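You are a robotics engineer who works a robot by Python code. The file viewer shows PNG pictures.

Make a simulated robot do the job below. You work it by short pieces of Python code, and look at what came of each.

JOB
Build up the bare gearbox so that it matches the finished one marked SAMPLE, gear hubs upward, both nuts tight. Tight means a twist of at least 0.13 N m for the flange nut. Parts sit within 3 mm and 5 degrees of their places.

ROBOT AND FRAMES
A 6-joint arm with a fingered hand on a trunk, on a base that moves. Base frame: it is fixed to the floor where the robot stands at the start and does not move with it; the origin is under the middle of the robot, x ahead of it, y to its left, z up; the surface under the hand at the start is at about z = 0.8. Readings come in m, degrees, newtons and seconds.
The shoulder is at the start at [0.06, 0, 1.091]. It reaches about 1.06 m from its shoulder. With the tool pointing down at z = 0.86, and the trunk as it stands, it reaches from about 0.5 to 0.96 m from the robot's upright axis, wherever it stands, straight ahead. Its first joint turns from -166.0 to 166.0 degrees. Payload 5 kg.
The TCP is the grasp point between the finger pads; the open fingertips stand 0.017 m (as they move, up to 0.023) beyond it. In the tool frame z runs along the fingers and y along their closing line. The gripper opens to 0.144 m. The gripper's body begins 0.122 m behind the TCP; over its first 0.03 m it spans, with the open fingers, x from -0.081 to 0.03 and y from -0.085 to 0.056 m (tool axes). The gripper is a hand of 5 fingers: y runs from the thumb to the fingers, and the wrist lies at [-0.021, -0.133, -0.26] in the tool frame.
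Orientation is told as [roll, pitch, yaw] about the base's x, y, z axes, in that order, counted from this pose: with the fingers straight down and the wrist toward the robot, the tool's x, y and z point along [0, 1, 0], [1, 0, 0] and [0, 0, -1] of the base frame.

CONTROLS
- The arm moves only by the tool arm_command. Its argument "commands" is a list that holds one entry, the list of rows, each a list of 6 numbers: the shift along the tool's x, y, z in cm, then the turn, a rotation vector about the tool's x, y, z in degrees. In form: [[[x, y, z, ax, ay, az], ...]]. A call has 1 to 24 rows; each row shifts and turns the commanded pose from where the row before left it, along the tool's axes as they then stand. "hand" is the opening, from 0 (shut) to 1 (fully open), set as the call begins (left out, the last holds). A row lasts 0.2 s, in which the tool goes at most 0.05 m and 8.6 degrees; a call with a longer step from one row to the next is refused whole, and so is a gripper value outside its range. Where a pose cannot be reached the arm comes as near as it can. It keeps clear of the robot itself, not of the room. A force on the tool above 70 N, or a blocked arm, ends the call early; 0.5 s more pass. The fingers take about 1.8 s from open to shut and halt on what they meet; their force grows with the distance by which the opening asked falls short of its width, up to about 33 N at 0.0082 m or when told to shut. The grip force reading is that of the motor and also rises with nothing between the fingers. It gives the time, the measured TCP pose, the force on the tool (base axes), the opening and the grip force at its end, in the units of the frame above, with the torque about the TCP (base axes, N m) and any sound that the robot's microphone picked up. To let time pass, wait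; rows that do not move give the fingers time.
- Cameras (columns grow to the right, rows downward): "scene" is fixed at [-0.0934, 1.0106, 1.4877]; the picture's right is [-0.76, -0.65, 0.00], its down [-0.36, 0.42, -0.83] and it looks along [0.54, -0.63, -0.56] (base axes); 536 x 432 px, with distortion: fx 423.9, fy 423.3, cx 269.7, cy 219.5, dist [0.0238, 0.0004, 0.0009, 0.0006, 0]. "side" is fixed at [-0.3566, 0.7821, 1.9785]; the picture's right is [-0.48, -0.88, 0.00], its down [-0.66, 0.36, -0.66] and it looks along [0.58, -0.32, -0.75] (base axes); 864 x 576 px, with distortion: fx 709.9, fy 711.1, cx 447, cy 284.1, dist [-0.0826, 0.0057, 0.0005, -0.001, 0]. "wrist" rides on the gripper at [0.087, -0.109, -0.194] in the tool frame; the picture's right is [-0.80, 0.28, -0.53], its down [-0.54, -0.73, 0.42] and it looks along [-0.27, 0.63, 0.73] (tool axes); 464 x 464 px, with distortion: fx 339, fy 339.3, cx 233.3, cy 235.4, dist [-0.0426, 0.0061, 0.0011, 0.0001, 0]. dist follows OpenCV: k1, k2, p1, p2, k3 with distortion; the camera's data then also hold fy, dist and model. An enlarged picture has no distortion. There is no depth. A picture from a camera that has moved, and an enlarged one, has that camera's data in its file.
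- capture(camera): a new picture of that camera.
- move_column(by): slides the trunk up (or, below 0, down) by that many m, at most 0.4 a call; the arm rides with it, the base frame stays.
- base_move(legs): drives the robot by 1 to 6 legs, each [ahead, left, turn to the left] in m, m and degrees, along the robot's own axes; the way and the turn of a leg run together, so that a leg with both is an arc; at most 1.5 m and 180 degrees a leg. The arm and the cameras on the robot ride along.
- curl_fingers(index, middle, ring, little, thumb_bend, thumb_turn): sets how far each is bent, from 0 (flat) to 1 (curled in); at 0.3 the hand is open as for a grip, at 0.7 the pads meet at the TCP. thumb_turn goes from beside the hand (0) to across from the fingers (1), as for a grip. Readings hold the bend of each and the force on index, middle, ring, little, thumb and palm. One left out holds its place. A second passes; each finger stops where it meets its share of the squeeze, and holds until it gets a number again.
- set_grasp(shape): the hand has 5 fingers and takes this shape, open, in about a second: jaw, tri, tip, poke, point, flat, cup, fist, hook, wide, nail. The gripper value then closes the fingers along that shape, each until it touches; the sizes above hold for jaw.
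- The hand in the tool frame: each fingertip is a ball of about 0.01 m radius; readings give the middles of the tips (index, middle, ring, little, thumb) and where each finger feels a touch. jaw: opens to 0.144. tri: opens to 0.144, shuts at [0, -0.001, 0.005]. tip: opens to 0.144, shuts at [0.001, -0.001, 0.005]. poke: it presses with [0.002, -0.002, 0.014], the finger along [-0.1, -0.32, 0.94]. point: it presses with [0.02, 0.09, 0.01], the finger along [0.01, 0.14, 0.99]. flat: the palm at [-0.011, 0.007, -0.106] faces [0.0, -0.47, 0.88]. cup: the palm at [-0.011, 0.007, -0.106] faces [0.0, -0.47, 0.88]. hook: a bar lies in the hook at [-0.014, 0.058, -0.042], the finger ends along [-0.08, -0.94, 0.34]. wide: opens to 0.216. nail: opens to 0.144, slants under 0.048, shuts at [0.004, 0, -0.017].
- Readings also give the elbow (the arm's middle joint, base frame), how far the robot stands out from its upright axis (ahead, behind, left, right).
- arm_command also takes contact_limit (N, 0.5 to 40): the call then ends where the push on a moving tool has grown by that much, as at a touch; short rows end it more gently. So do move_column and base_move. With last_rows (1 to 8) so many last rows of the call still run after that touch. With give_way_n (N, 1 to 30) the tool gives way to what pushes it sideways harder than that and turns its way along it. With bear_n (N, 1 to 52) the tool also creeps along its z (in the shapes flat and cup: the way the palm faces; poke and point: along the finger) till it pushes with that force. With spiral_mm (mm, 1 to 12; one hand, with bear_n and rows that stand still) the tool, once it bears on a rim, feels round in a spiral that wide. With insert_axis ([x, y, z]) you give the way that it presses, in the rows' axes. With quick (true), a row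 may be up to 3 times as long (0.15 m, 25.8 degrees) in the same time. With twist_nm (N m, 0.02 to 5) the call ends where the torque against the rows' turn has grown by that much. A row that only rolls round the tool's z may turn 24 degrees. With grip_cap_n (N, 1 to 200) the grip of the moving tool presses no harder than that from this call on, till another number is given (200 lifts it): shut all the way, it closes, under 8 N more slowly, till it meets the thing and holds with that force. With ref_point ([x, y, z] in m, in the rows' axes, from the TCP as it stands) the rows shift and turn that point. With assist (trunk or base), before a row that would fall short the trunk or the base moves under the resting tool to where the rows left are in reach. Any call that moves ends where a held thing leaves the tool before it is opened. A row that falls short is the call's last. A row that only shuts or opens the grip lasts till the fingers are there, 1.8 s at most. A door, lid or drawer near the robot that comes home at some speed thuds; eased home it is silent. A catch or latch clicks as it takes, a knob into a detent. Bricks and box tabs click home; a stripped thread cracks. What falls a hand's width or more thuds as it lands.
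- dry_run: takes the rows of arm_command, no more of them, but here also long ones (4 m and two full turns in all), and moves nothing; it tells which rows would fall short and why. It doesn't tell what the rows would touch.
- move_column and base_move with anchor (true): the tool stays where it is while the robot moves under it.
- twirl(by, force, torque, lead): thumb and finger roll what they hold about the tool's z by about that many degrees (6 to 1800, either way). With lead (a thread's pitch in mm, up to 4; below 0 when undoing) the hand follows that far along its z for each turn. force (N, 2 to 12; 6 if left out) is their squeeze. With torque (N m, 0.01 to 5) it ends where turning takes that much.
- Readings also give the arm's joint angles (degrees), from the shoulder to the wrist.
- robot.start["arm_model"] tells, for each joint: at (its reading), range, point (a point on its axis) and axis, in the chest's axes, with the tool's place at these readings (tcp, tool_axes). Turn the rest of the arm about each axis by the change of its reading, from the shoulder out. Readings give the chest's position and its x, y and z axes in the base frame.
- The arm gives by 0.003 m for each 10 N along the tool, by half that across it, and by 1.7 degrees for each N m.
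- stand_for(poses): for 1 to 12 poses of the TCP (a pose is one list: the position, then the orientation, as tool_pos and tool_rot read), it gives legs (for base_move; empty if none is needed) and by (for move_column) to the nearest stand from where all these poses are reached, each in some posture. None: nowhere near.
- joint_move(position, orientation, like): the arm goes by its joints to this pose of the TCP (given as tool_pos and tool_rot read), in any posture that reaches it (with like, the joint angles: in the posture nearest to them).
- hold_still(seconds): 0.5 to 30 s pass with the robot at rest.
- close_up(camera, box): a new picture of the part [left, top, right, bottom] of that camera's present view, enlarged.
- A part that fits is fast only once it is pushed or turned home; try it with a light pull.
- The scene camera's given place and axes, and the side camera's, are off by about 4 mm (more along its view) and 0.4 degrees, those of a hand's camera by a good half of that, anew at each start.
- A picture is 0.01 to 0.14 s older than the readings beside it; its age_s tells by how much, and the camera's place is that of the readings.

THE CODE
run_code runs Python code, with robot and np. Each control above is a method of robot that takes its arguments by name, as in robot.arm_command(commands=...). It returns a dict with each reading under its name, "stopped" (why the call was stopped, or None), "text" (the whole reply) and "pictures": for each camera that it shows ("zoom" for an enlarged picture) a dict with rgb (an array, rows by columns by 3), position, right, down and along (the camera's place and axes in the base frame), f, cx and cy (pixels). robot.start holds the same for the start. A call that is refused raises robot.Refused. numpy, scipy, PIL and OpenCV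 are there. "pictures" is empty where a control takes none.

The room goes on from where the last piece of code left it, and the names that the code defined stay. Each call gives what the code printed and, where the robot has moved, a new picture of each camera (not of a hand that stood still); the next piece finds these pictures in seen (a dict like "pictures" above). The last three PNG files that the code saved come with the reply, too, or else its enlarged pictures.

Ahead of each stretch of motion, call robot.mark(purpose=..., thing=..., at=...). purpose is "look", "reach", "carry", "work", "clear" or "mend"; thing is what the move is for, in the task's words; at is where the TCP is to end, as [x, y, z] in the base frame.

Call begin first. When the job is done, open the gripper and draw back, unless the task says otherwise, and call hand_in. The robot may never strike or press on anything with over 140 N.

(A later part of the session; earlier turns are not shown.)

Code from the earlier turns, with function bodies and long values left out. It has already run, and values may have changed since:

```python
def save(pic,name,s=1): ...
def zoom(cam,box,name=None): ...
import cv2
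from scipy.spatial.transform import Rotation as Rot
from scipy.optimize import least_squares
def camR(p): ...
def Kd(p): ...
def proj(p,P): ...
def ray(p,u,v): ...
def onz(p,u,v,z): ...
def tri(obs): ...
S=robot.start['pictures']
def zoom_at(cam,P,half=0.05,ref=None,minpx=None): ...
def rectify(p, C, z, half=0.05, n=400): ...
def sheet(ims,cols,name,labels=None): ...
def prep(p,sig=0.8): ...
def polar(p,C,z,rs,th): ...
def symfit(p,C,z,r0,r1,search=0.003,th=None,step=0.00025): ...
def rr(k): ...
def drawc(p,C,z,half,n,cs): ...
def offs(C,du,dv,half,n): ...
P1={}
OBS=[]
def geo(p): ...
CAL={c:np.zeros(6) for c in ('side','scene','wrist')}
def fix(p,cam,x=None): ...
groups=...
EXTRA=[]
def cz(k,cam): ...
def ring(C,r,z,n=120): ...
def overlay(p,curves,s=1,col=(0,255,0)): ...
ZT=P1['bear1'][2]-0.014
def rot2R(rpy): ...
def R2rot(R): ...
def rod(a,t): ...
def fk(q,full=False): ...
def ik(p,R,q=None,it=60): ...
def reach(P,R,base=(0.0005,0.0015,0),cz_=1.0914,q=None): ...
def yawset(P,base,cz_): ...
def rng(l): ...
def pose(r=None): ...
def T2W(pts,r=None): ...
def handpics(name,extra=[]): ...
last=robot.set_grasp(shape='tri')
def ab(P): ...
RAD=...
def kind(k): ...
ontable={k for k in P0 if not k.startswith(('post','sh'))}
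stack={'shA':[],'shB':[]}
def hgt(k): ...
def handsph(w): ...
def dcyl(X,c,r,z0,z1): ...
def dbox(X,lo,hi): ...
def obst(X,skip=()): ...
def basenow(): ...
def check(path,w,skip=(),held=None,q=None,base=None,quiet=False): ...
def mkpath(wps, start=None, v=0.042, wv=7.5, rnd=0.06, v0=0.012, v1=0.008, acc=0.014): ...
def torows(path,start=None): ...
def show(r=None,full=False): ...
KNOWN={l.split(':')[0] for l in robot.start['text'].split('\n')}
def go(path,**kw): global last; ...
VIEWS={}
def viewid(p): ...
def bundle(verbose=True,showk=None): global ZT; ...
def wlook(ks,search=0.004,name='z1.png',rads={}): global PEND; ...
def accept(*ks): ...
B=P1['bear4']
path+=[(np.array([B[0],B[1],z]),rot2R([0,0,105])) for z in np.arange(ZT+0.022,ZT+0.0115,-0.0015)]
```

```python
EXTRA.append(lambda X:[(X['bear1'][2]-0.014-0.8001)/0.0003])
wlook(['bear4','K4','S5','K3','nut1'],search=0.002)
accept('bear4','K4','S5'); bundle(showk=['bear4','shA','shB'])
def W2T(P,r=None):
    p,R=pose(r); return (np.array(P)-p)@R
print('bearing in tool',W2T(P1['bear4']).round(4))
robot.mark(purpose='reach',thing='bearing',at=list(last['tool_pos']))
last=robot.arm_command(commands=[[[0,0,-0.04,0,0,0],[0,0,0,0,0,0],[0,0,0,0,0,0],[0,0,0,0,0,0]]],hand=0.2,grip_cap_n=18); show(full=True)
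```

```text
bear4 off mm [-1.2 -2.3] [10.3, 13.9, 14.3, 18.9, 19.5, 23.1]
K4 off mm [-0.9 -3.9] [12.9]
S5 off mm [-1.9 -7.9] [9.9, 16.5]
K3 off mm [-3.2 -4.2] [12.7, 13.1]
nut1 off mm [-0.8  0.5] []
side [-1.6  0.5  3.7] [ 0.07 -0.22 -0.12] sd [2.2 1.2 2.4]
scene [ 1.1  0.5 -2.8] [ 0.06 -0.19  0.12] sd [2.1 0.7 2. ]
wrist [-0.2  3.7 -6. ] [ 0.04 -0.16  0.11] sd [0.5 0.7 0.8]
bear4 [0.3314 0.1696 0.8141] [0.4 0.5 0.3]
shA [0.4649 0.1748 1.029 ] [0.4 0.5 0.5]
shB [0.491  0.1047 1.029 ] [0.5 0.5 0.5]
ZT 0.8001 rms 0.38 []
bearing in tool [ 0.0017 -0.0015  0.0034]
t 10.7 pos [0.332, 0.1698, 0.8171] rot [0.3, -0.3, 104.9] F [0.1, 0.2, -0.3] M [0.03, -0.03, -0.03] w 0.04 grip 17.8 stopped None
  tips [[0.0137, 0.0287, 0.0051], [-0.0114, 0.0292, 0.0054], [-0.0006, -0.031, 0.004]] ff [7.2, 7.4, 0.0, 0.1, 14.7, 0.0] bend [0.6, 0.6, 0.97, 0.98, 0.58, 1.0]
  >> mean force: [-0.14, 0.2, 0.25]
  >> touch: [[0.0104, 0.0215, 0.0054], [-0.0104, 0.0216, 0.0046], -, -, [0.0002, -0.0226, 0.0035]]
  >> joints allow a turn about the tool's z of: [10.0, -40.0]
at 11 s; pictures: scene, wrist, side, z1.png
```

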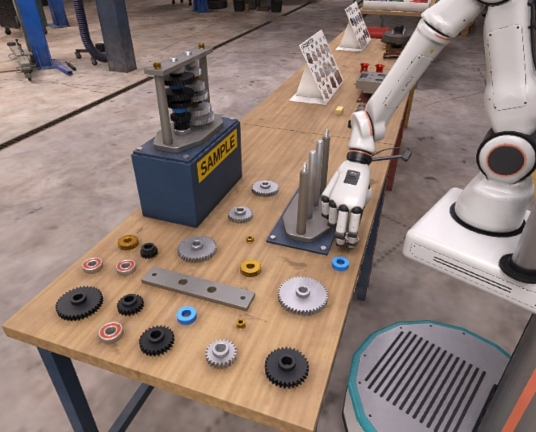

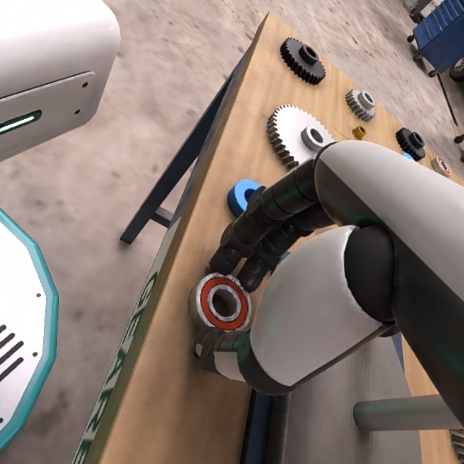

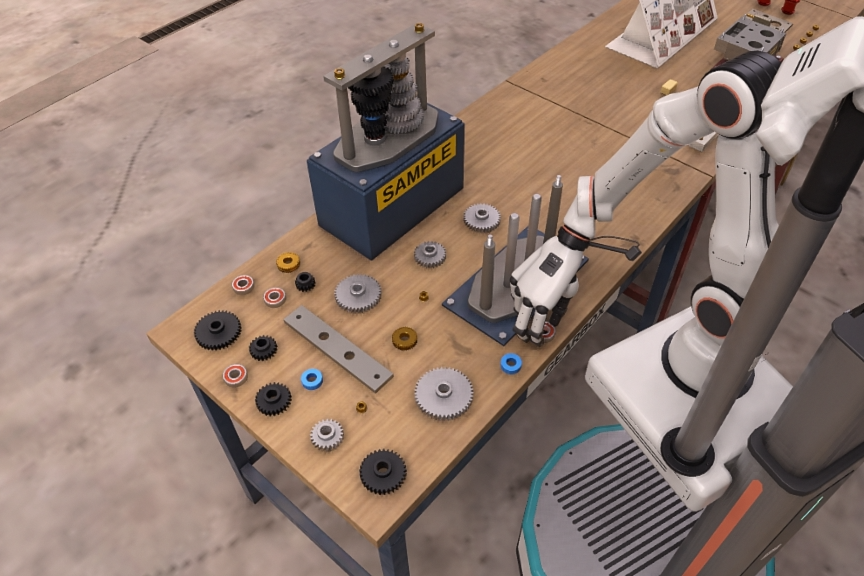

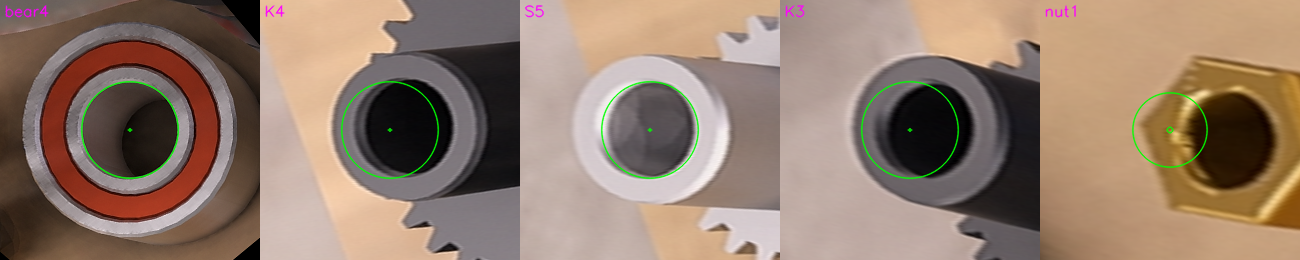

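```python
i=max(j for j,o in enumerate(OBS) if o[0]=='K4'); OBS.pop(i)
bundle(showk=['shA','shB'])
def touches(r=None):
    r=last if r is None else r
    t=r.get('touch'); return t
print(touches())
ontable.discard('bear4')
Sx=P1['shB']; p,_=pose()
path=mkpath([([p[0],p[1],1.075],100),([0.42,0.135,1.115],80),([Sx[0],Sx[1],1.10],63)],rnd=[0.07,0.05])
check(path,0.047,held=0.0235)
robot.mark(purpose='carry',thing='bearing',at=[float(Sx[0]),float(Sx[1]),1.10])
go(path); show(full=True)
```

```text
side [-1.5  0.4  2.6] [ 0.07 -0.2  -0.13] sd [2.2 1.2 2.5]
scene [ 1.   0.4 -3.9] [ 0.07 -0.18  0.11] sd [2.1 0.7 2. ]
wrist [-0.1  3.5 -6.3] [ 0.02 -0.14  0.08] sd [0.5 0.7 0.8]
shA [0.4649 0.1749 1.0291] [0.4 0.5 0.5]
shB [0.4911 0.1047 1.0291] [0.5 0.5 0.5]
ZT 0.8001 rms 0.32 []
[[0.0104, 0.0215, 0.0054], [-0.0104, 0.0216, 0.0046], None, None, [0.0002, -0.0226, 0.0035]]
rows 14 ik err 0.0000 max dq [3. 6. 0. 4. 5. 6. 6.] q end [   3.   -8.    0.  116.   18.   73. -102.] 
  nearest [('gbase', (0.0142, 0, 5)), ('postL', (0.0305, 2, 21)), ('shA', (0.0372, 0, 29)), ('blue2', (0.0383, 0, 1))]
t 14.1 pos [0.4897, 0.1048, 1.1015] rot [-0.1, -0.2, 63.2] F [0.4, -0.4, -1.8] M [0.0, -0.01, -0.06] w 0.038 grip 18.6 stopped None
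  >> touch: [[0.0098, 0.0202, 0.0058], [-0.0108, 0.0209, 0.0055], -, -, [-0.0016, -0.024, 0.0037]]
  >> joints allow a turn about the tool's z of: [280.0, -60.0]
  miss mm [-1.4  0.1  1.5]
t 14.1 pos [0.4897, 0.1048, 1.1015] rot [-0.1, -0.2, 63.2] F [0.4, -0.4, -1.8] M [0.0, -0.01, -0.06] w 0.038 grip 18.6 stopped None
  tips [[0.0124, 0.0268, 0.0063], [-0.0118, 0.0279, 0.0057], [-0.0008, -0.0321, 0.0045]] ff [8.0, 8.1, 0.0, 0.0, 16.0, 0.1] bend [0.6, 0.6, 1.0, 1.0, 0.58, 1.0]
  >> touch: [[0.0098, 0.0202, 0.0058], [-0.0108, 0.0209, 0.0055], -, -, [-0.0016, -0.024, 0.0037]]
  >> joints allow a turn about the tool's z of: [280.0, -60.0]
at 14 s; pictures: scene, wrist, side
```

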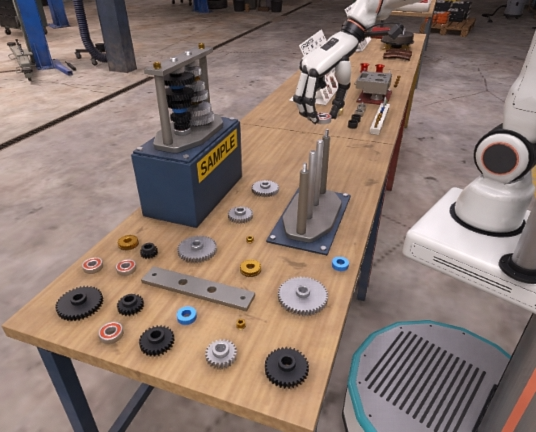

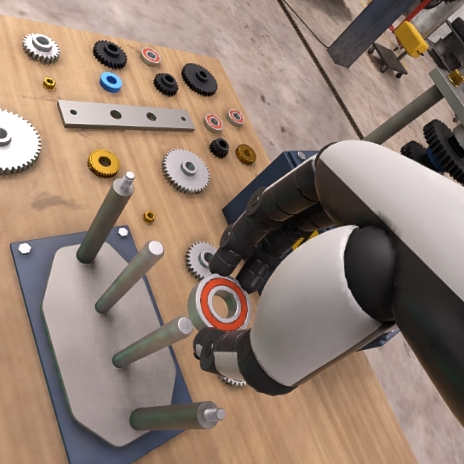

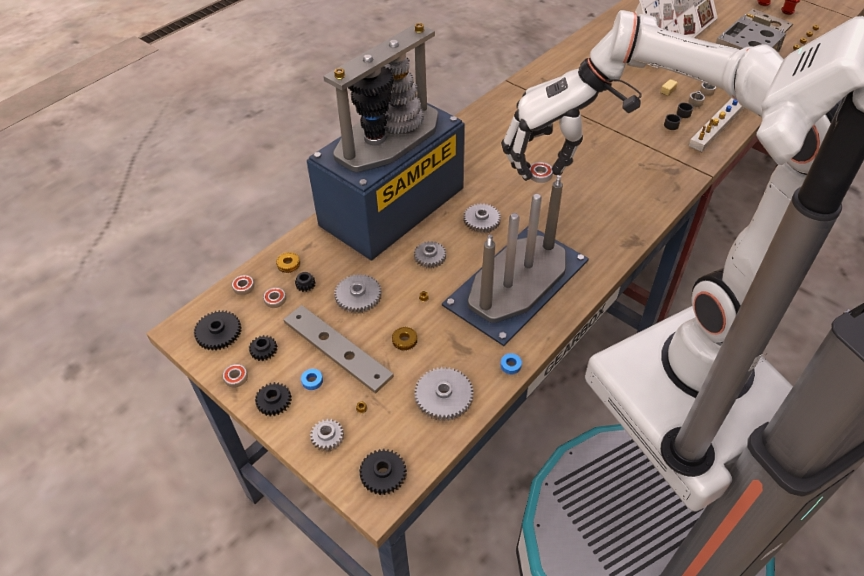

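```python
wlook(['shA','shB','postL','postR','brass2','S2','nut2','h2','h3','bear2','bear1','bear3','blue1','K3','S5'],search=0.003,rads={'postL':(0.003,0.0046),'postR':(0.003,0.0046),'shA':(0.005,0.008),'shB':(0.005,0.008),'h2':(0.009,0.013),'h3':(0.009,0.013)})
def held(k,ztop,cams=('wrist','side'),name='z2.png',search=0.003):
    X=T2W([0,0,ztop])[0]; o=[]; ims=[]
    for cam in cams:
        ref=fix(robot.capture(camera=cam)['pictures'][cam],cam) if cam=='wrist' else fix(S[cam],cam)
        raw=zoom_at(cam,X,0.04,ref=ref); prep(raw); p=fix(raw,cam)
        c,s,pk=symfit(p,X,X[2],*rr(k),search=search,step=0.0002); o.append((p,*proj(p,c)[0]))
        print(cam,'in tool mm',(W2T(c)*1000).round(1),[float(x) for x in pk]); ims.append(drawc(p,c,c[2],0.035,350,[(c,0.0104),(c,0.0003)]))
    sheet(ims,len(ims),name)
    if len(o)>1:
        X,r=tri(o); print('triangulated in tool mm',(W2T(X)*1000).round(1),r.round(4))
    return W2T(X)
held('bear4',0.003,cams=('wrist','side','scene'))
sh=[[[0.01*np.cos(t),0.01*np.sin(t),-d] for t in np.linspace(0,6.3,30)] for d in (0.06,0.08,0.1)]
handpics('z3.png',sh)
```

```text
shA off mm [ 2.1 -1. ] [7.1]
shB off mm [ 2.2 -1.4] [7.3]
postL off mm [ 1.9 -0.2] [3.9]
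postR off mm [ 2.2 -1.6] [3.9]
brass2 off mm [ 3.8 -0.4] [10.1, 10.9, 22.3, 23.1]
S2 off mm [ 1.4 -0.4] [13.5]
nut2 off mm [ 4.1 -0.2] [5.3]
h2 off mm [4.5 0.8] [10.9]
h3 off mm [3.9 0.3] [10.9]
bear2 off mm [3.3 2.1] [11.7, 12.5, 16.5, 17.5, 21.3, 21.9]
bear1 off mm [1.5 3. ] [10.1, 15.3, 18.7]
bear3 off mm [1.9 1.3] [11.3, 12.1, 12.9, 16.9, 21.3, 21.7, 22.1, 22.5]
blue1 off mm [4.2 0.2] [10.3, 21.1]
K3 off mm [4.4 0. ] [10.3, 16.5]
S5 off mm [ 4.  -0.8] [10.3, 15.9, 16.5]
wrist in tool mm [-2.1 -1.1  3. ] [10.5, 14.1, 14.5, 19.3, 19.7, 23.5]
side in tool mm [ 0.8 -0.2  3. ] [10.5, 13.9, 19.9]
scene in tool mm [1.7 1.1 3. ] [10.5, 13.7, 19.7]
triangulated in tool mm [-2.1 -0.7  4.6] [0.0008 0.0006 0.0004]
at 14 s; pictures: z1.png, z2.png, z3.png
```

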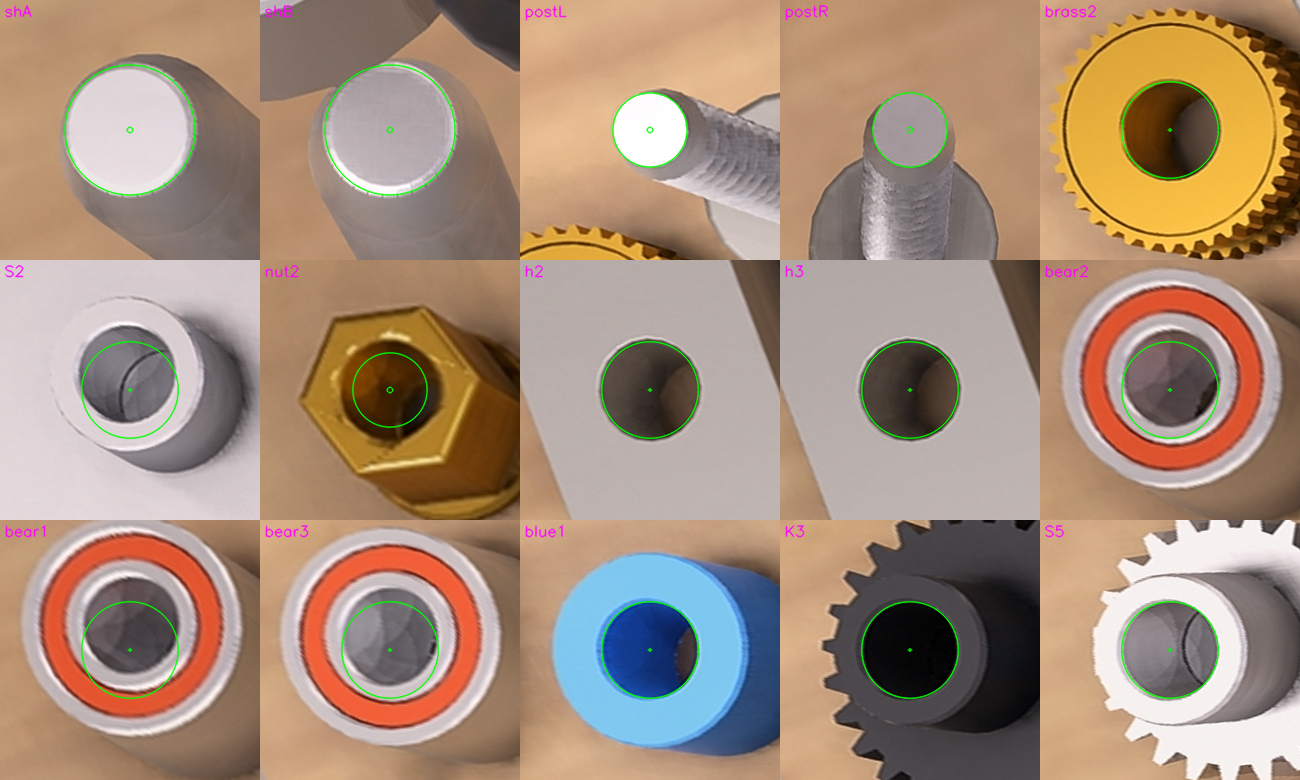

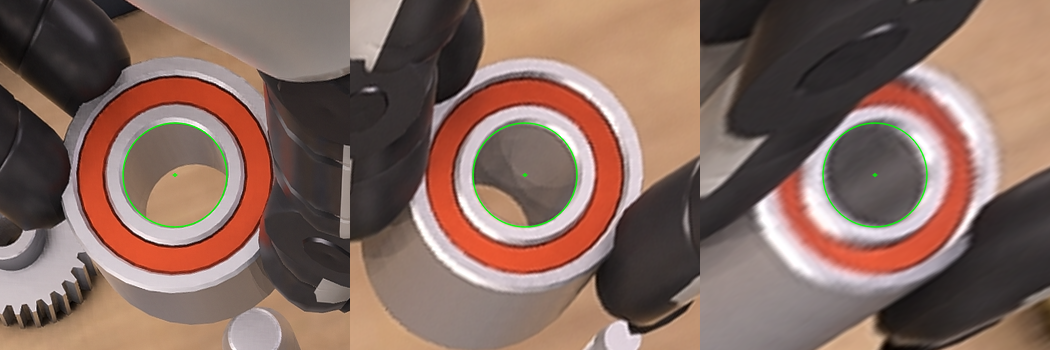

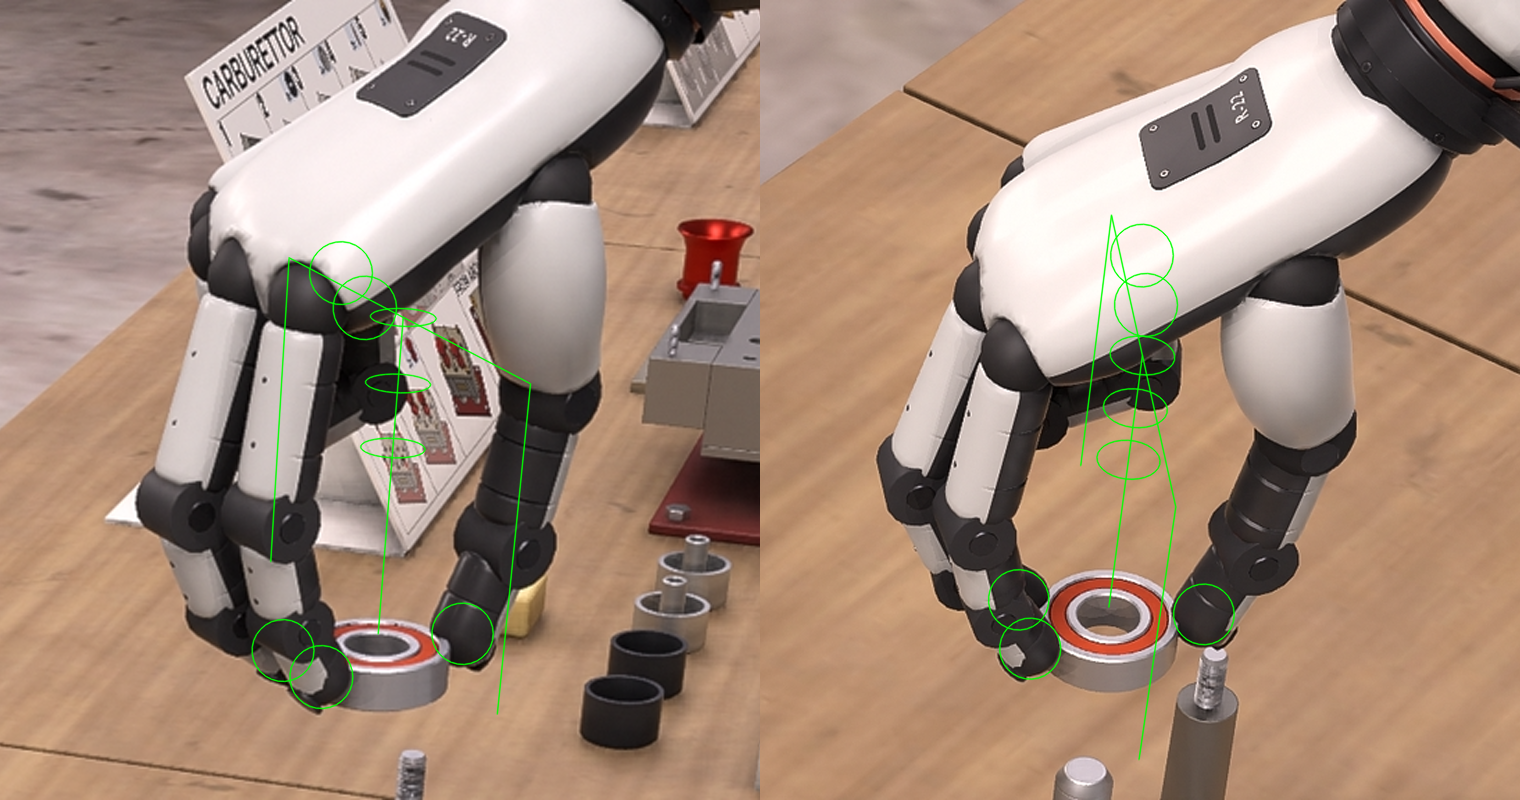

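```python
import inspect
accept('shA','shB','postL','postR','brass2','nut2','h2','h3','blue1','K3','S5')
def tcentre(R=None,r=None):
    t=[x for x in touches(r) if x is not None]; t=np.array([x for x in t if x[2]>-0.02])
    if R is None:
        A=np.c_[2*t[:,:2],np.ones(len(t))]; s=np.linalg.lstsq(A,(t[:,:2]**2).sum(1),rcond=None)[0]
        return s[:2],np.sqrt(s[2]+s[0]**2+s[1]**2)
    f=least_squares(lambda c:np.linalg.norm(t[:,:2]-c,axis=1)-R,[0,0]); return f.x,np.abs(f.fun).max()
print(tcentre(),tcentre(0.0233))
X=T2W([0,0,0.004])[0]; P1['held0']=X
for cam in ('wrist','side','scene'):
    ref=fix(robot.capture(camera=cam)['pictures'][cam],cam)
    raw=zoom_at(cam,X,0.04,ref=ref); prep(raw); p=fix(raw,cam)
    c,s,pk=symfit(p,X,X[2],*rr('bear'),search=0.004,step=0.0002); OBS.append(('held0',cam,geo(raw),proj(p,c)[0],0.00015 if cam!='scene' else 0.0004))
_p,_R=pose(); _c=tcentre()[0]
EXTRA.append(lambda X,_p=_p,_R=_R,_c=_c:(((X['held0']-_p)@_R)[:2]-_c)/0.0006)
EXTRA.append(lambda X:np.concatenate([((X['shA']+X['shB'])-(X['postL']+X['postR']))[:2]/0.0002,[(np.linalg.norm(X['shA']-X['shB'])-0.075)/0.0001]]))
bundle(showk=['shA','shB','postL','postR','held0','S1','S2']); print('held in tool',W2T(P1['held0']))
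print({k:(v[:3]*1000).round(1).tolist()+np.degrees(v[3:]).round(2).tolist() for k,v in enumerate(VIEWS.values())})
```

```text
(array([-0.00121627, -0.00052884]), np.float64(0.023474301515641345)) (array([-0.00120461, -0.00047602]), np.float64(0.0002272996787802406))
side [-2.1  0.3 -1. ] [ 0.07 -0.21 -0.16] sd [1.9 1.  2.1]
scene [ 0.2  0.2 -6.6] [ 0.07 -0.2   0.08] sd [1.8 0.7 1.7]
wrist [ 0.   2.9 -7. ] [ 0.03 -0.09  0.03] sd [0.5 0.5 0.7]
shA [0.4654 0.1744 1.0293] [0.3 0.3 0.5]
shB [0.4916 0.1041 1.0293] [0.3 0.3 0.5]
postL [0.4383 0.2472 1.0317] [0.3 0.4 0.5]
postR [0.5188 0.0312 1.0317] [0.4 0.4 0.5]
held0 [0.4903 0.1038 1.0981] [0.3 0.3 0.6]
S1 [0.3014 0.4238 0.8252] [0.6 0.6 0.4]
S2 [0.6154 0.4635 0.8252] [0.7 0.6 0.4]
ZT 0.8001 rms 0.38 []
held in tool [-0.00096836 -0.00067089  0.00341325]
{0: [-0.6, 0.6, -0.0, 0.04, 0.01, 0.02], 1: [0.5, -0.1, -0.3, -0.02, -0.06, 0.04], 2: [1.0, -0.0, -0.0, 0.0, -0.05, -0.04], 3: [-0.8, -0.3, 0.4, -0.02, 0.28, -0.01]}
at 14 s; pictures: 177_zoom.png, 179_zoom.png, 181_zoom.png
```

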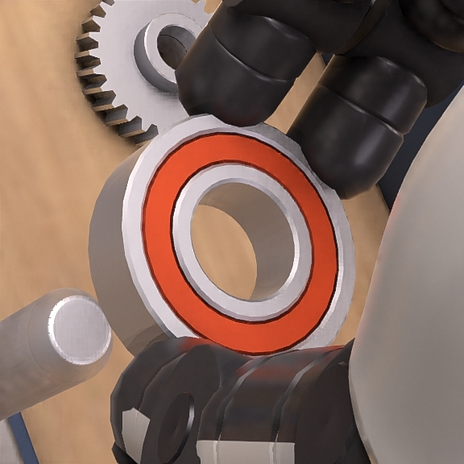

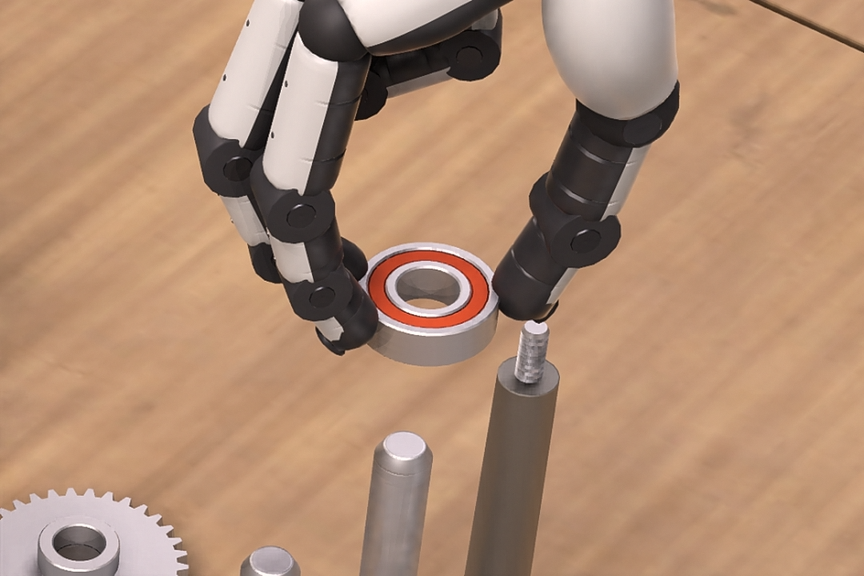

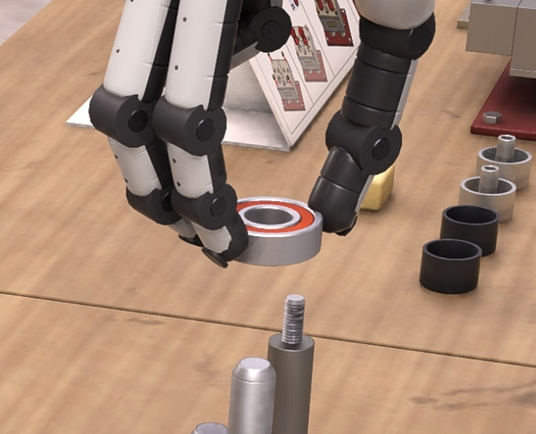

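```python
LOG=[]
p,R=pose(); Sx=P1['shB']; tgt=p+np.r_[(Sx-P1['held0'])[:2],0]
robot.mark(purpose='carry',thing='bearing',at=[float(tgt[0]),float(tgt[1]),float(Sx[2]-0.095)])
path=mkpath([([tgt[0],tgt[1],Sx[2]+0.04],63),([tgt[0],tgt[1],Sx[2]+0.023],63)],rnd=0.01)
go(path)
p,R=pose(); print('centre off mm',((T2W([*tcentre()[0],0.01])[0]-Sx)[:2]*1000).round(1))
dxy=(Sx-T2W([*tcentre()[0],0.01])[0])[:2]
path=[(np.array([p[0]+dxy[0]*0.5,p[1]+dxy[1]*0.5,z]),rot2R([0,0,63])) for z in Sx[2]+np.array([0.019,0.015,0.011,0.007,0.002,-0.005,-0.015])]
go(path,contact_limit=6); show(full=True)
```

```text
t 15.3 pos [0.4923, 0.1036, 1.0525] rot [0.0, -0.1, 63.2] F [0.2, 0.0, -1.1] M [0.05, -0.03, 0.06] w 0.038 grip 18.1 stopped None
  >> touch: [[0.0102, 0.0198, 0.0061], [-0.0115, 0.0211, 0.0044], -, -, [-0.0014, -0.0237, 0.0036]]
  >> joints allow a turn about the tool's z of: [40.0, -60.0]
  miss mm [ 1.3 -1.5  0.2]
centre off mm [ 2.3 -1.6]
t 17.4 pos [0.491, 0.1061, 1.0129] rot [0.1, 0.3, 62.9] F [2.2, 0.5, -1.1] M [0.0, 0.0, 0.02] w 0.038 grip 18.1 stopped None
  >> touch: [[0.0105, 0.0202, 0.0054], [-0.0106, 0.021, 0.005], -, -, [-0.002, -0.0241, 0.0043]]
  >> joints allow a turn about the tool's z of: [30.0, -70.0]
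  miss mm [-0.2  1.7 -1.4]
t 17.4 pos [0.491, 0.1061, 1.0129] rot [0.1, 0.3, 62.9] F [2.2, 0.5, -1.1] M [0.0, 0.0, 0.02] w 0.038 grip 18.1 stopped None
  tips [[0.0124, 0.0268, 0.0063], [-0.0118, 0.0279, 0.0057], [-0.0008, -0.0321, 0.0045]] ff [7.7, 9.4, 0.1, 0.0, 16.1, 0.0] bend [0.6, 0.6, 1.0, 1.0, 0.58, 1.0]
  >> touch: [[0.0105, 0.0202, 0.0054], [-0.0106, 0.021, 0.005], -, -, [-0.002, -0.0241, 0.0043]]
  >> joints allow a turn about the tool's z of: [30.0, -70.0]
at 17 s; pictures: scene, wrist, side
```

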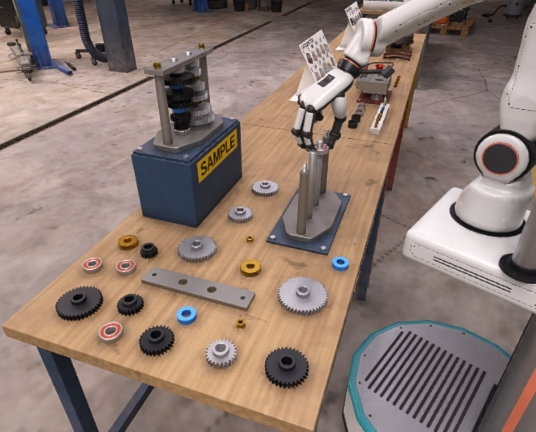

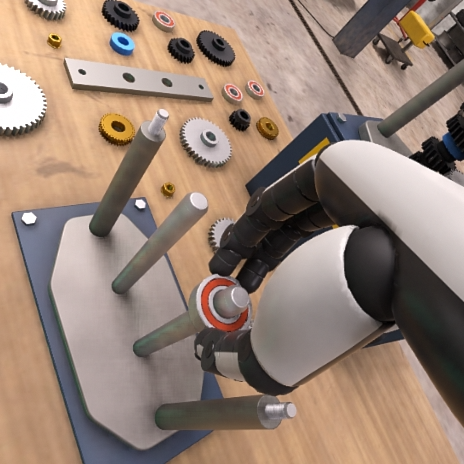

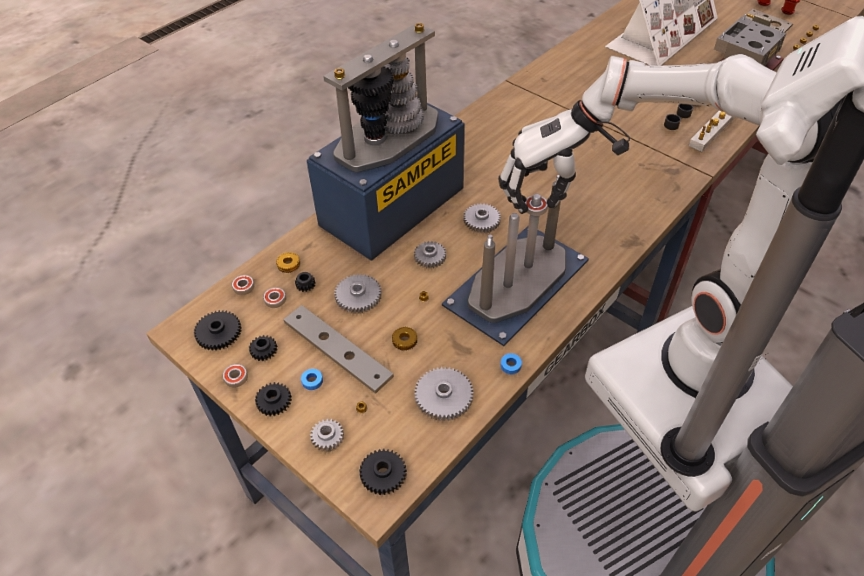

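```python
CMD=list(pose()); CV=[1.0]
def go(path,free=True,**kw):
    # keeps an estimate of the commanded pose, so that reading noise does not pile up
    global last
    for i in range(0,len(path),24):
        seg=path[i:i+24]
        last=robot.arm_command(commands=[torows(seg,tuple(CMD))],**kw)
        pm,Rm=pose()
        if last['stopped'] or np.linalg.norm(pm-seg[-1][0])>0.004:
            CMD[0],CMD[1]=pm,Rm; CV[0]=1.0
            if last['stopped']: break
        else:
            CV[0]+=0.15; a=CV[0]/(CV[0]+1) if free else 0; CV[0]*=(1-a)
            pe,Re=seg[-1]; CMD[0]=pe+a*(pm-pe); CMD[1]=Rot.from_rotvec(a*Rot.from_matrix(Rm@Re.T).as_rotvec()).as_matrix()@Re
    show(full='hand' in kw); m=((np.array(last['tool_pos'])-path[-1][0])*1000).round(1); LOG.append(m); print('  miss mm',m)
    return last
def show(r=None,full=False):
    r=last if r is None else r
    print('t',r['clock'],'pos',r['tool_pos'],'rot',r['tool_rot'],'F',r['ft_force'],'M',r['moment'],'w',r['gripper_width'],'grip',r['gripper_force'],'ff',r['finger forces'])
    if full: print('  tips',[r['fingertips'][i] for i in (0,1,4)])
    for l in r['text'].split('\n'):
        if (':' not in l or l.split(':')[0] not in KNOWN) and not l.startswith('joints allow'): print('  >>',l)
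def here(): return (CMD[0].copy(),CMD[1].copy())
p=CMD[0]+[0.0004,0,0]
path=[(np.array([p[0],p[1],z]),rot2R([0,0,63])) for z in np.linspace(p[2],Sx[2]-0.098,9)[1:]]
check(path,0.047,skip=('shB',))
go(path,free=False,contact_limit=6)
handpics('z3.png',[])
```

```text
rows 8 ik err 0.0000 max dq [0. 1. 0. 1. 2. 1. 1.] q end [   3.    4.    0.  129.   39.   51. -118.] 
  nearest [('shA', (0.0142, 7, 4)), ('postR', (0.0188, 7, 19)), ('postL', (0.0833, 4, 2)), ('gbase', (0.0867, 7, 0))]
t 21.2 pos [0.4919, 0.1057, 0.9326] rot [-0.2, -0.1, 62.8] F [0.2, -0.2, -2.6] M [0.02, 0.01, 0.01] w 0.0375 grip 17.9 ff [8.1, 8.7, 0.0, 0.0, 15.6, 0.0]
  >> touch: [[0.0103, 0.0196, 0.0045], [-0.011, 0.0205, 0.0056], -, -, [-0.0021, -0.0237, 0.0047]]
  miss mm [ 0.5 -0.4  1.3]
at 21 s; pictures: scene, wrist, side, z3.png
```

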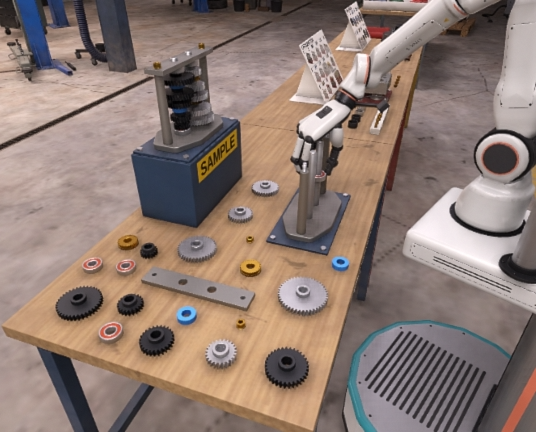

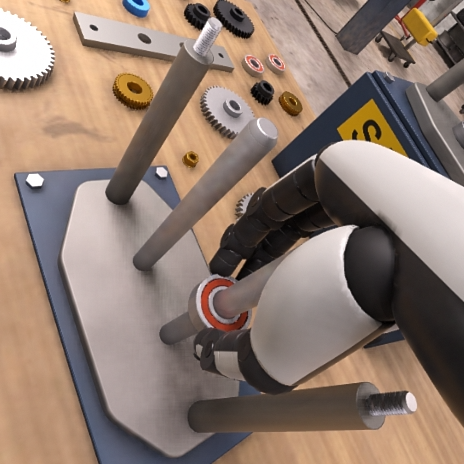

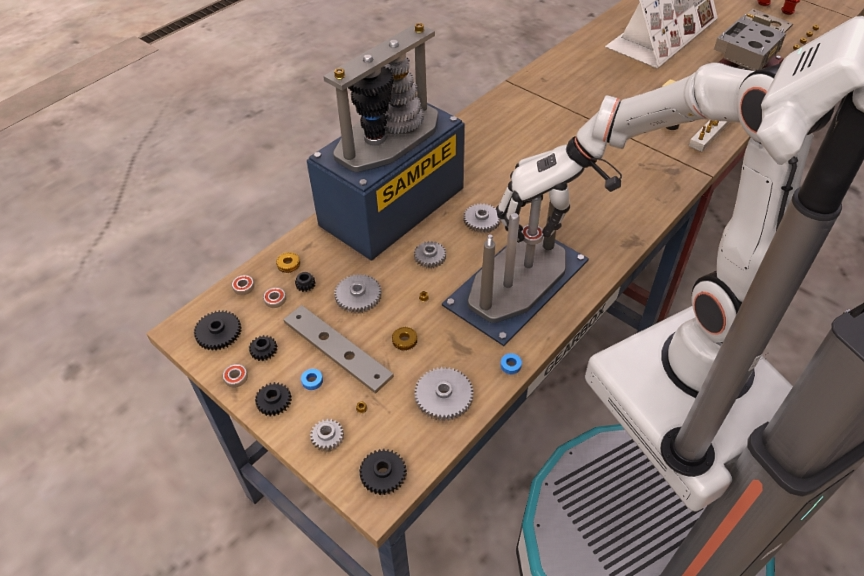

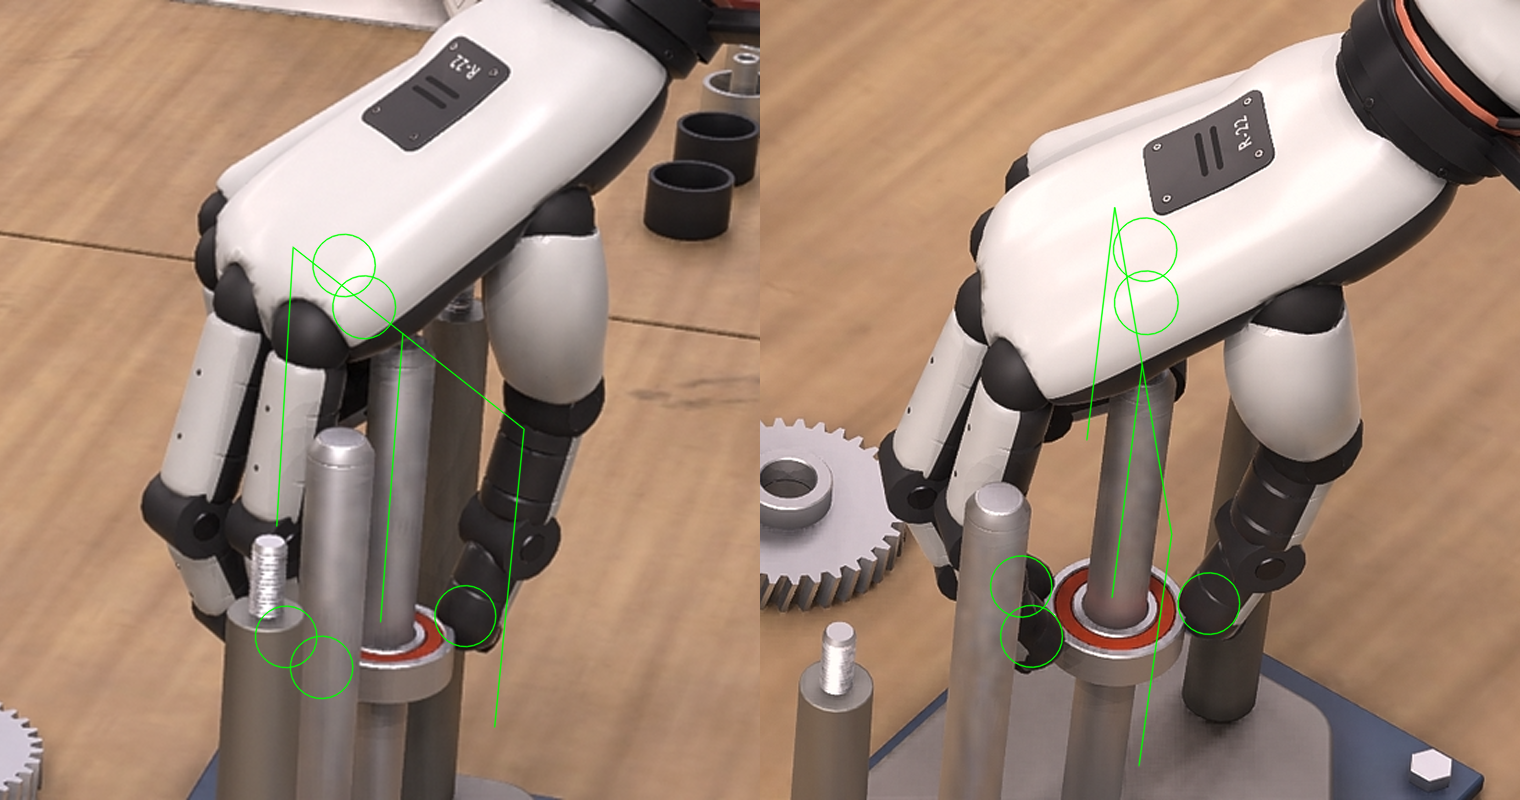

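```python
def yawscan(k,w,ys,z=None,base=None):
    X=P1[k]; z=ZT+0.0175 if z is None else z
    for y in ys:
        e,near,q=check([(np.array([X[0],X[1],zz]),rot2R([0,0,y])) for zz in (z+0.15,z+0.07,z)],w,skip=(k,),quiet=True,base=base)
        print(y,'err %.4f'%e,q.round(0),[(a,b[0]) for a,b in near[:2]])
yawscan('S1',0.135,range(10,130,10))
def release(k,sh,hand,zup=None):
    p,R=here(); y=R2rot(R)[2]; zup=P1[sh][2]+0.03 if zup is None else zup
    robot.mark(purpose='clear',thing=NAME[kind(k)],at=[float(p[0]),float(p[1]),float(zup)])
    path=[(p,R)]*2+mkpath([([p[0],p[1],zup],y)],start=(p,R),v0=0.008,v1=0.015)
    go(path,hand=hand); stack[sh].append(k)
NAME=dict(bear='bearing',blue='blue spacer',brass='brass ring',nut='flange nut',**{f'K{i}':'black gear' for i in range(1,6)},**{f'S{i}':'silver gear' for i in range(1,6)})
release('bear4','shB',0.94)
def seat(sh,name='z1.png',k=None):
    z=ZT+0.026+sum(hgt(s) for s in stack[sh][:-1]); s=stack[sh][-1]; C=P1[sh]; ims=[]
    for cam in ('scene','side'):
        p=fix(zoom_at(cam,[C[0],C[1],z+0.015],0.07),cam); R=RAD[kind(s)]
        a0=np.degrees(np.arctan2(*(p['position']-C)[1::-1])); t=np.radians(np.linspace(a0-80,a0+80,40))
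        arc=lambda r,zz:np.stack([C[0]+r*np.cos(t),C[1]+r*np.sin(t),np.full(40,zz)],1)
        ims.append(overlay(p,[arc(R,z),arc(R,z+0.014)]+([arc(0.016,z+0.025)] if s[0] in 'KS' else []),620/p['rgb'].shape[0]))
    sheet(ims,2,name)
seat('shB')
```

```text
10 err 0.0000 [-73.  19.   0. 130. -83.  40. 116.] [('plate', 0.0303), ('brass2', 0.0403)]
20 err 0.0000 [-71.  18.   0. 133. -91.  33. 118.] [('plate', 0.0211), ('brass2', 0.0418)]
30 err 0.0000 [ -68.   16.    0.  136. -102.   25.  122.] [('plate', 0.0185), ('brass2', 0.0475)]
40 err 0.0000 [ -65.   15.    0.  137. -119.   18.  130.] [('plate', 0.0205), ('brass2', 0.0566)]
50 err 0.0000 [ -61.   15.    0.  138. -147.   13.  150.] [('plate', 0.0187), ('nut1', 0.0631)]
60 err 0.0000 [-57.  15.   0. 137.  -8. -11.  11.] [('plate', 0.0241), ('blue2', 0.0589)]
70 err 0.0000 [ -53.   16.    0.  136.  124.   14. -145.] [('plate', 0.032), ('blue2', 0.0495)]
80 err 0.0000 [ -50.   17.    0.  134.   98.   21. -134.] [('plate', 0.0416), ('blue2', 0.0436)]
90 err 0.0000 [ -48.   19.    0.  131.   81.   28. -131.] [('blue2', 0.0421), ('plate', 0.0527)]
100 err 0.0000 [ -46.   21.    0.  128.   68.   35. -131.] [('blue2', 0.0453), ('postL', 0.05)]
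110 err 0.0000 [ -45.   23.    0.  124.   57.   42. -134.] [('postL', 0.0387), ('blue2', 0.0527)]
120 err 0.0000 [ -44.   26.    0.  119.   47.   49. -137.] [('postL', 0.0353), ('blue2', 0.0626)]
t 24.9 pos [0.4919, 0.1055, 1.0602] rot [-0.3, -0.2, 62.8] F [0.2, 0.0, -0.3] M [0.01, 0.04, 0.01] w 0.1329 grip 0.1 ff [0.0, 0.1, 0.0, 0.0, 0.0, 0.1]
  tips [[0.0134, 0.0773, 0.0058], [-0.0112, 0.0777, 0.0057], [-0.0005, -0.079, 0.004]]
  miss mm [ 0.5 -0.6  0.9]
at 25 s; pictures: scene, wrist, side, z1.png
```

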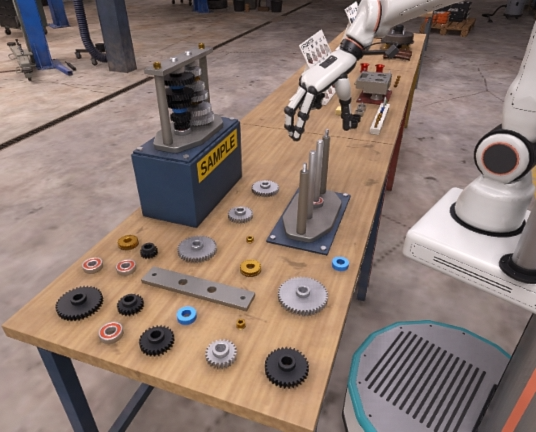

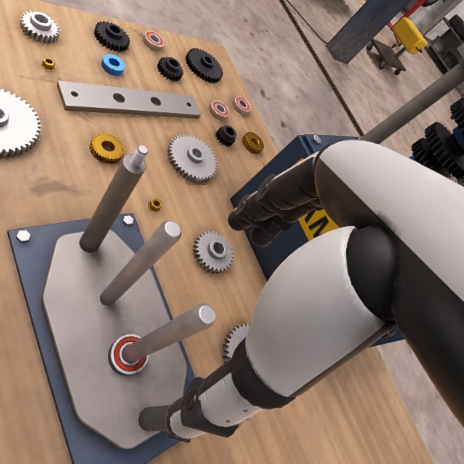

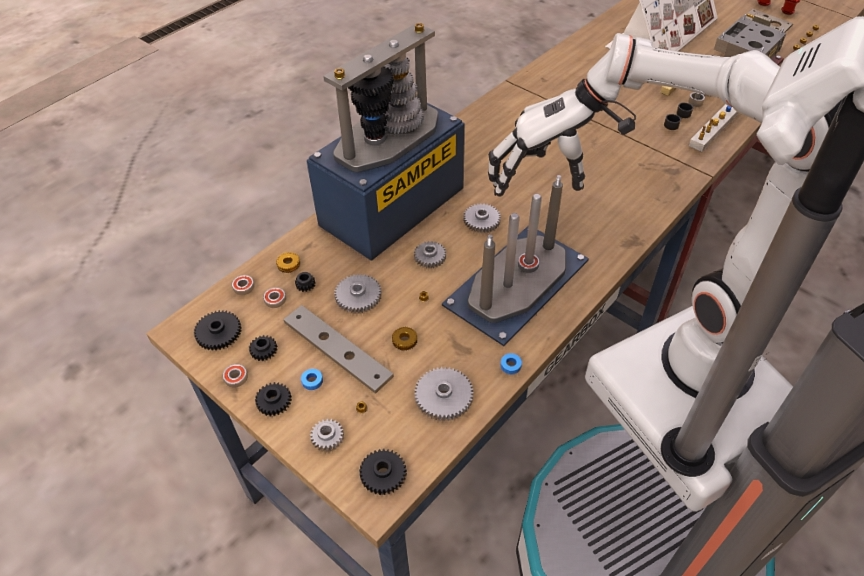

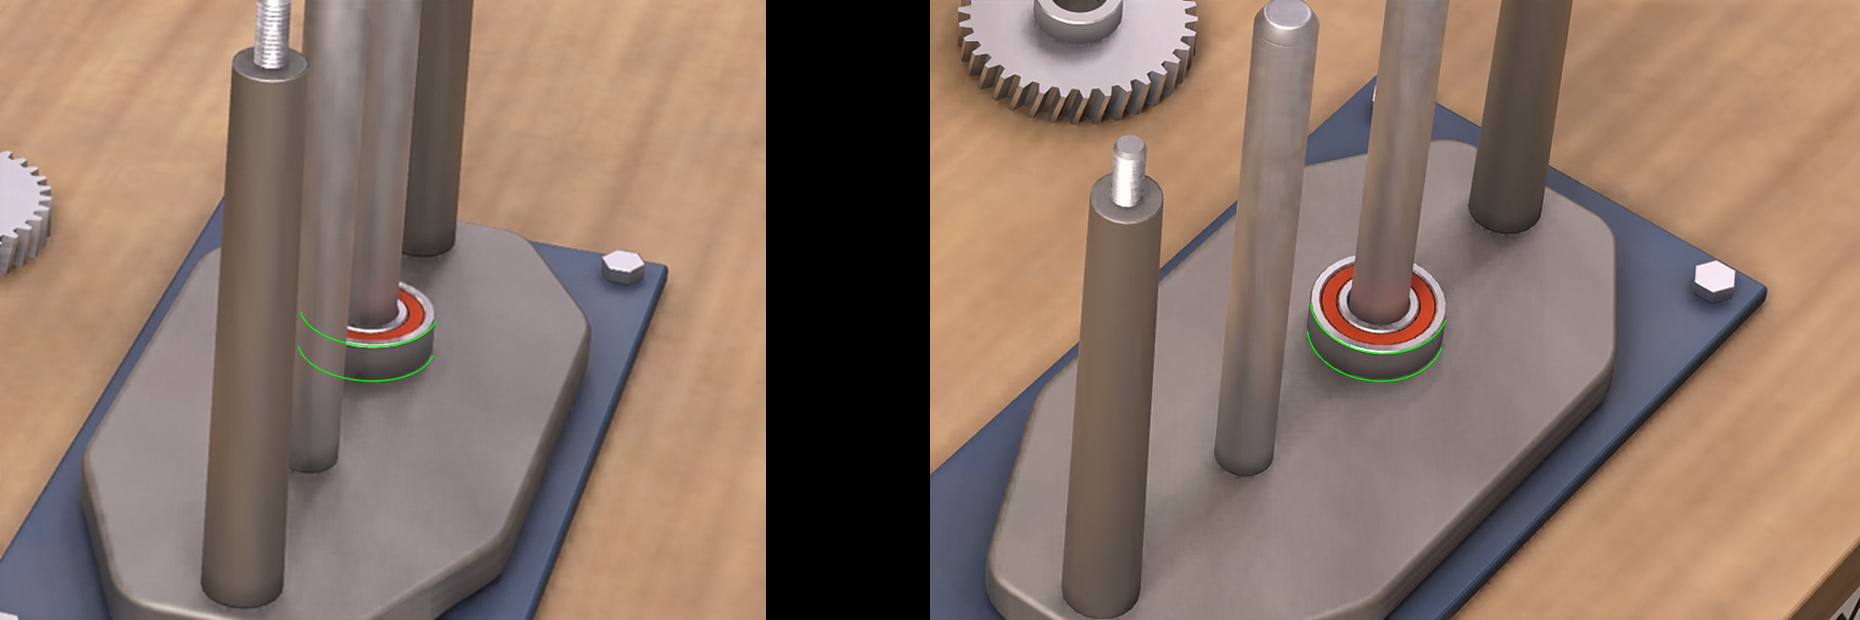

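```python
def reachpath(k,yaw,via=None,zg=None):
    p,R=here(); X=P1[k]; y0=R2rot(R)[2]; zg=ZT+0.0172 if zg is None else zg
    d=X[:2]-p[:2]; L=np.linalg.norm(d)
    via=[([*(p[:2]+d*min(0.55,0.17/L)),p[2]+0.012],y0+(yaw-y0)*min(0.55,0.17/L))] if via is None else via
    return mkpath(via+[([X[0],X[1],ZT+0.13],yaw),([X[0],X[1],zg],yaw)],start=here(),rnd=[0.07]*len(via)+[0.06],v1=0.003,acc=0.012)
path=reachpath('S1',95); check(path,0.135,skip=('S1',))
print(robot.dry_run(commands=[torows(path[:24],here())])['text'][:200])
```

```text
rows 16 ik err 0.0000 max dq [ 6.  5.  0.  1. 10.  5.  9.] q end [ -47.   20.    0.  129.   74.   31. -131.] 
  nearest [('postL', (0.0278, 3, 0)), ('shA', (0.0324, 0, 0)), ('blue2', (0.0431, 14, 10)), ('shB', (0.0481, 1, 10))]
every row is in reach
fingertips at the last pose, as now bent (base frame): [[0.281, 0.5, 0.811], [0.305, 0.503, 0.811], [0.337, 0.417, 0.896], [0.352, 0.418, 0.905], [0.307, 0.346, 0.813]]
at 25 s; pictures: scene, wrist, side
```

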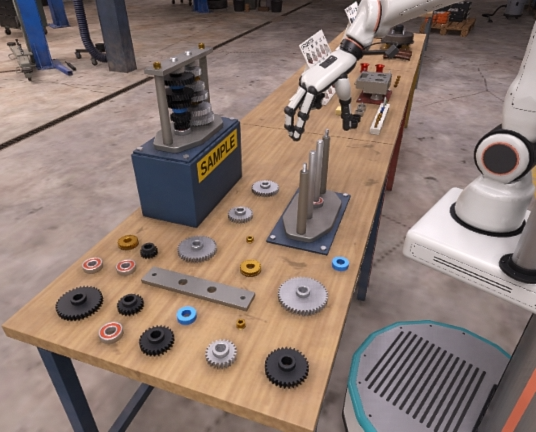

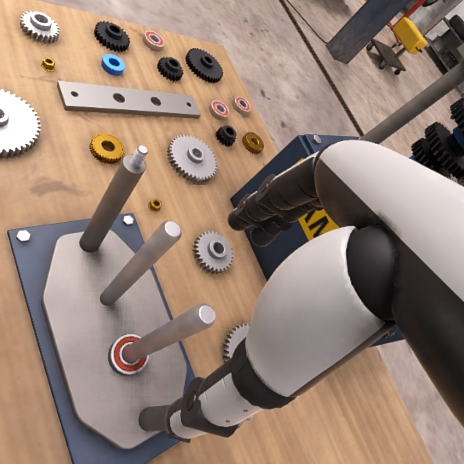

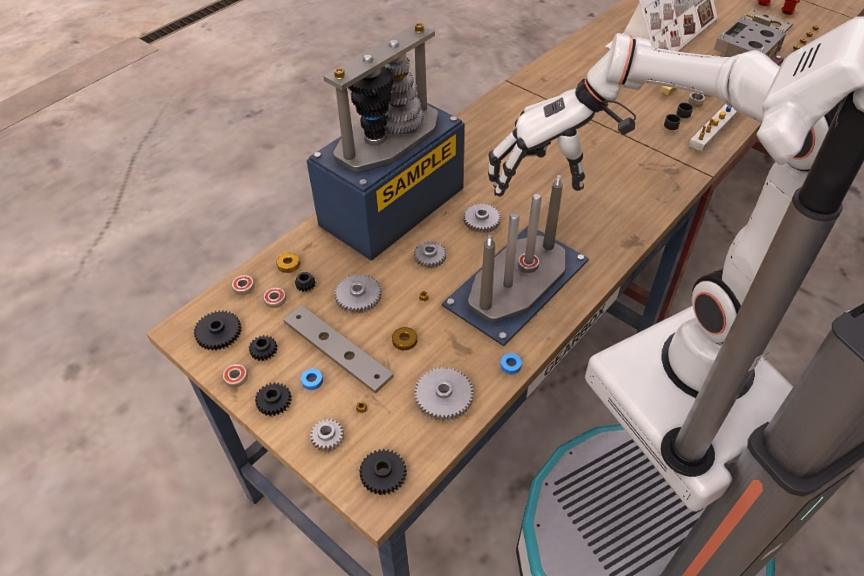

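```python
def mark(purpose,k,at): robot.mark(purpose=purpose,thing=NAME.get(kind(k),k) if k!='plate' else 'cover plate',at=[round(float(x),4) for x in at])
mark('reach','S1',path[-1][0]); go(path); show(full=True)
print('gear in tool mm',(W2T(P1['S1'])*1000).round(1))
wlook(['S1'],search=0.003)
```

```text
t 28.3 pos [0.3012, 0.4241, 0.8158] rot [-0.2, 0.0, 94.9] F [-0.8, 0.3, 0.2] M [0.05, 0.02, 0.02] w 0.1329 grip 0.0 ff [0.0, 0.0, 0.1, 0.0, 0.1, 0.1]
  miss mm [-0.2  0.3 -1.5]
t 28.3 pos [0.3012, 0.4241, 0.8158] rot [-0.2, 0.0, 94.9] F [-0.8, 0.3, 0.2] M [0.05, 0.02, 0.02] w 0.1329 grip 0.0 ff [0.0, 0.0, 0.1, 0.0, 0.1, 0.1]
  tips [[0.0134, 0.0773, 0.0058], [-0.0112, 0.0777, 0.0057], [-0.0005, -0.079, 0.004]]
gear in tool mm [-0.2 -0.3 -9.4]
S1 off mm [1.1 0.9] [10.5, 16.5]
at 28 s; pictures: scene, wrist, side, z1.png
```

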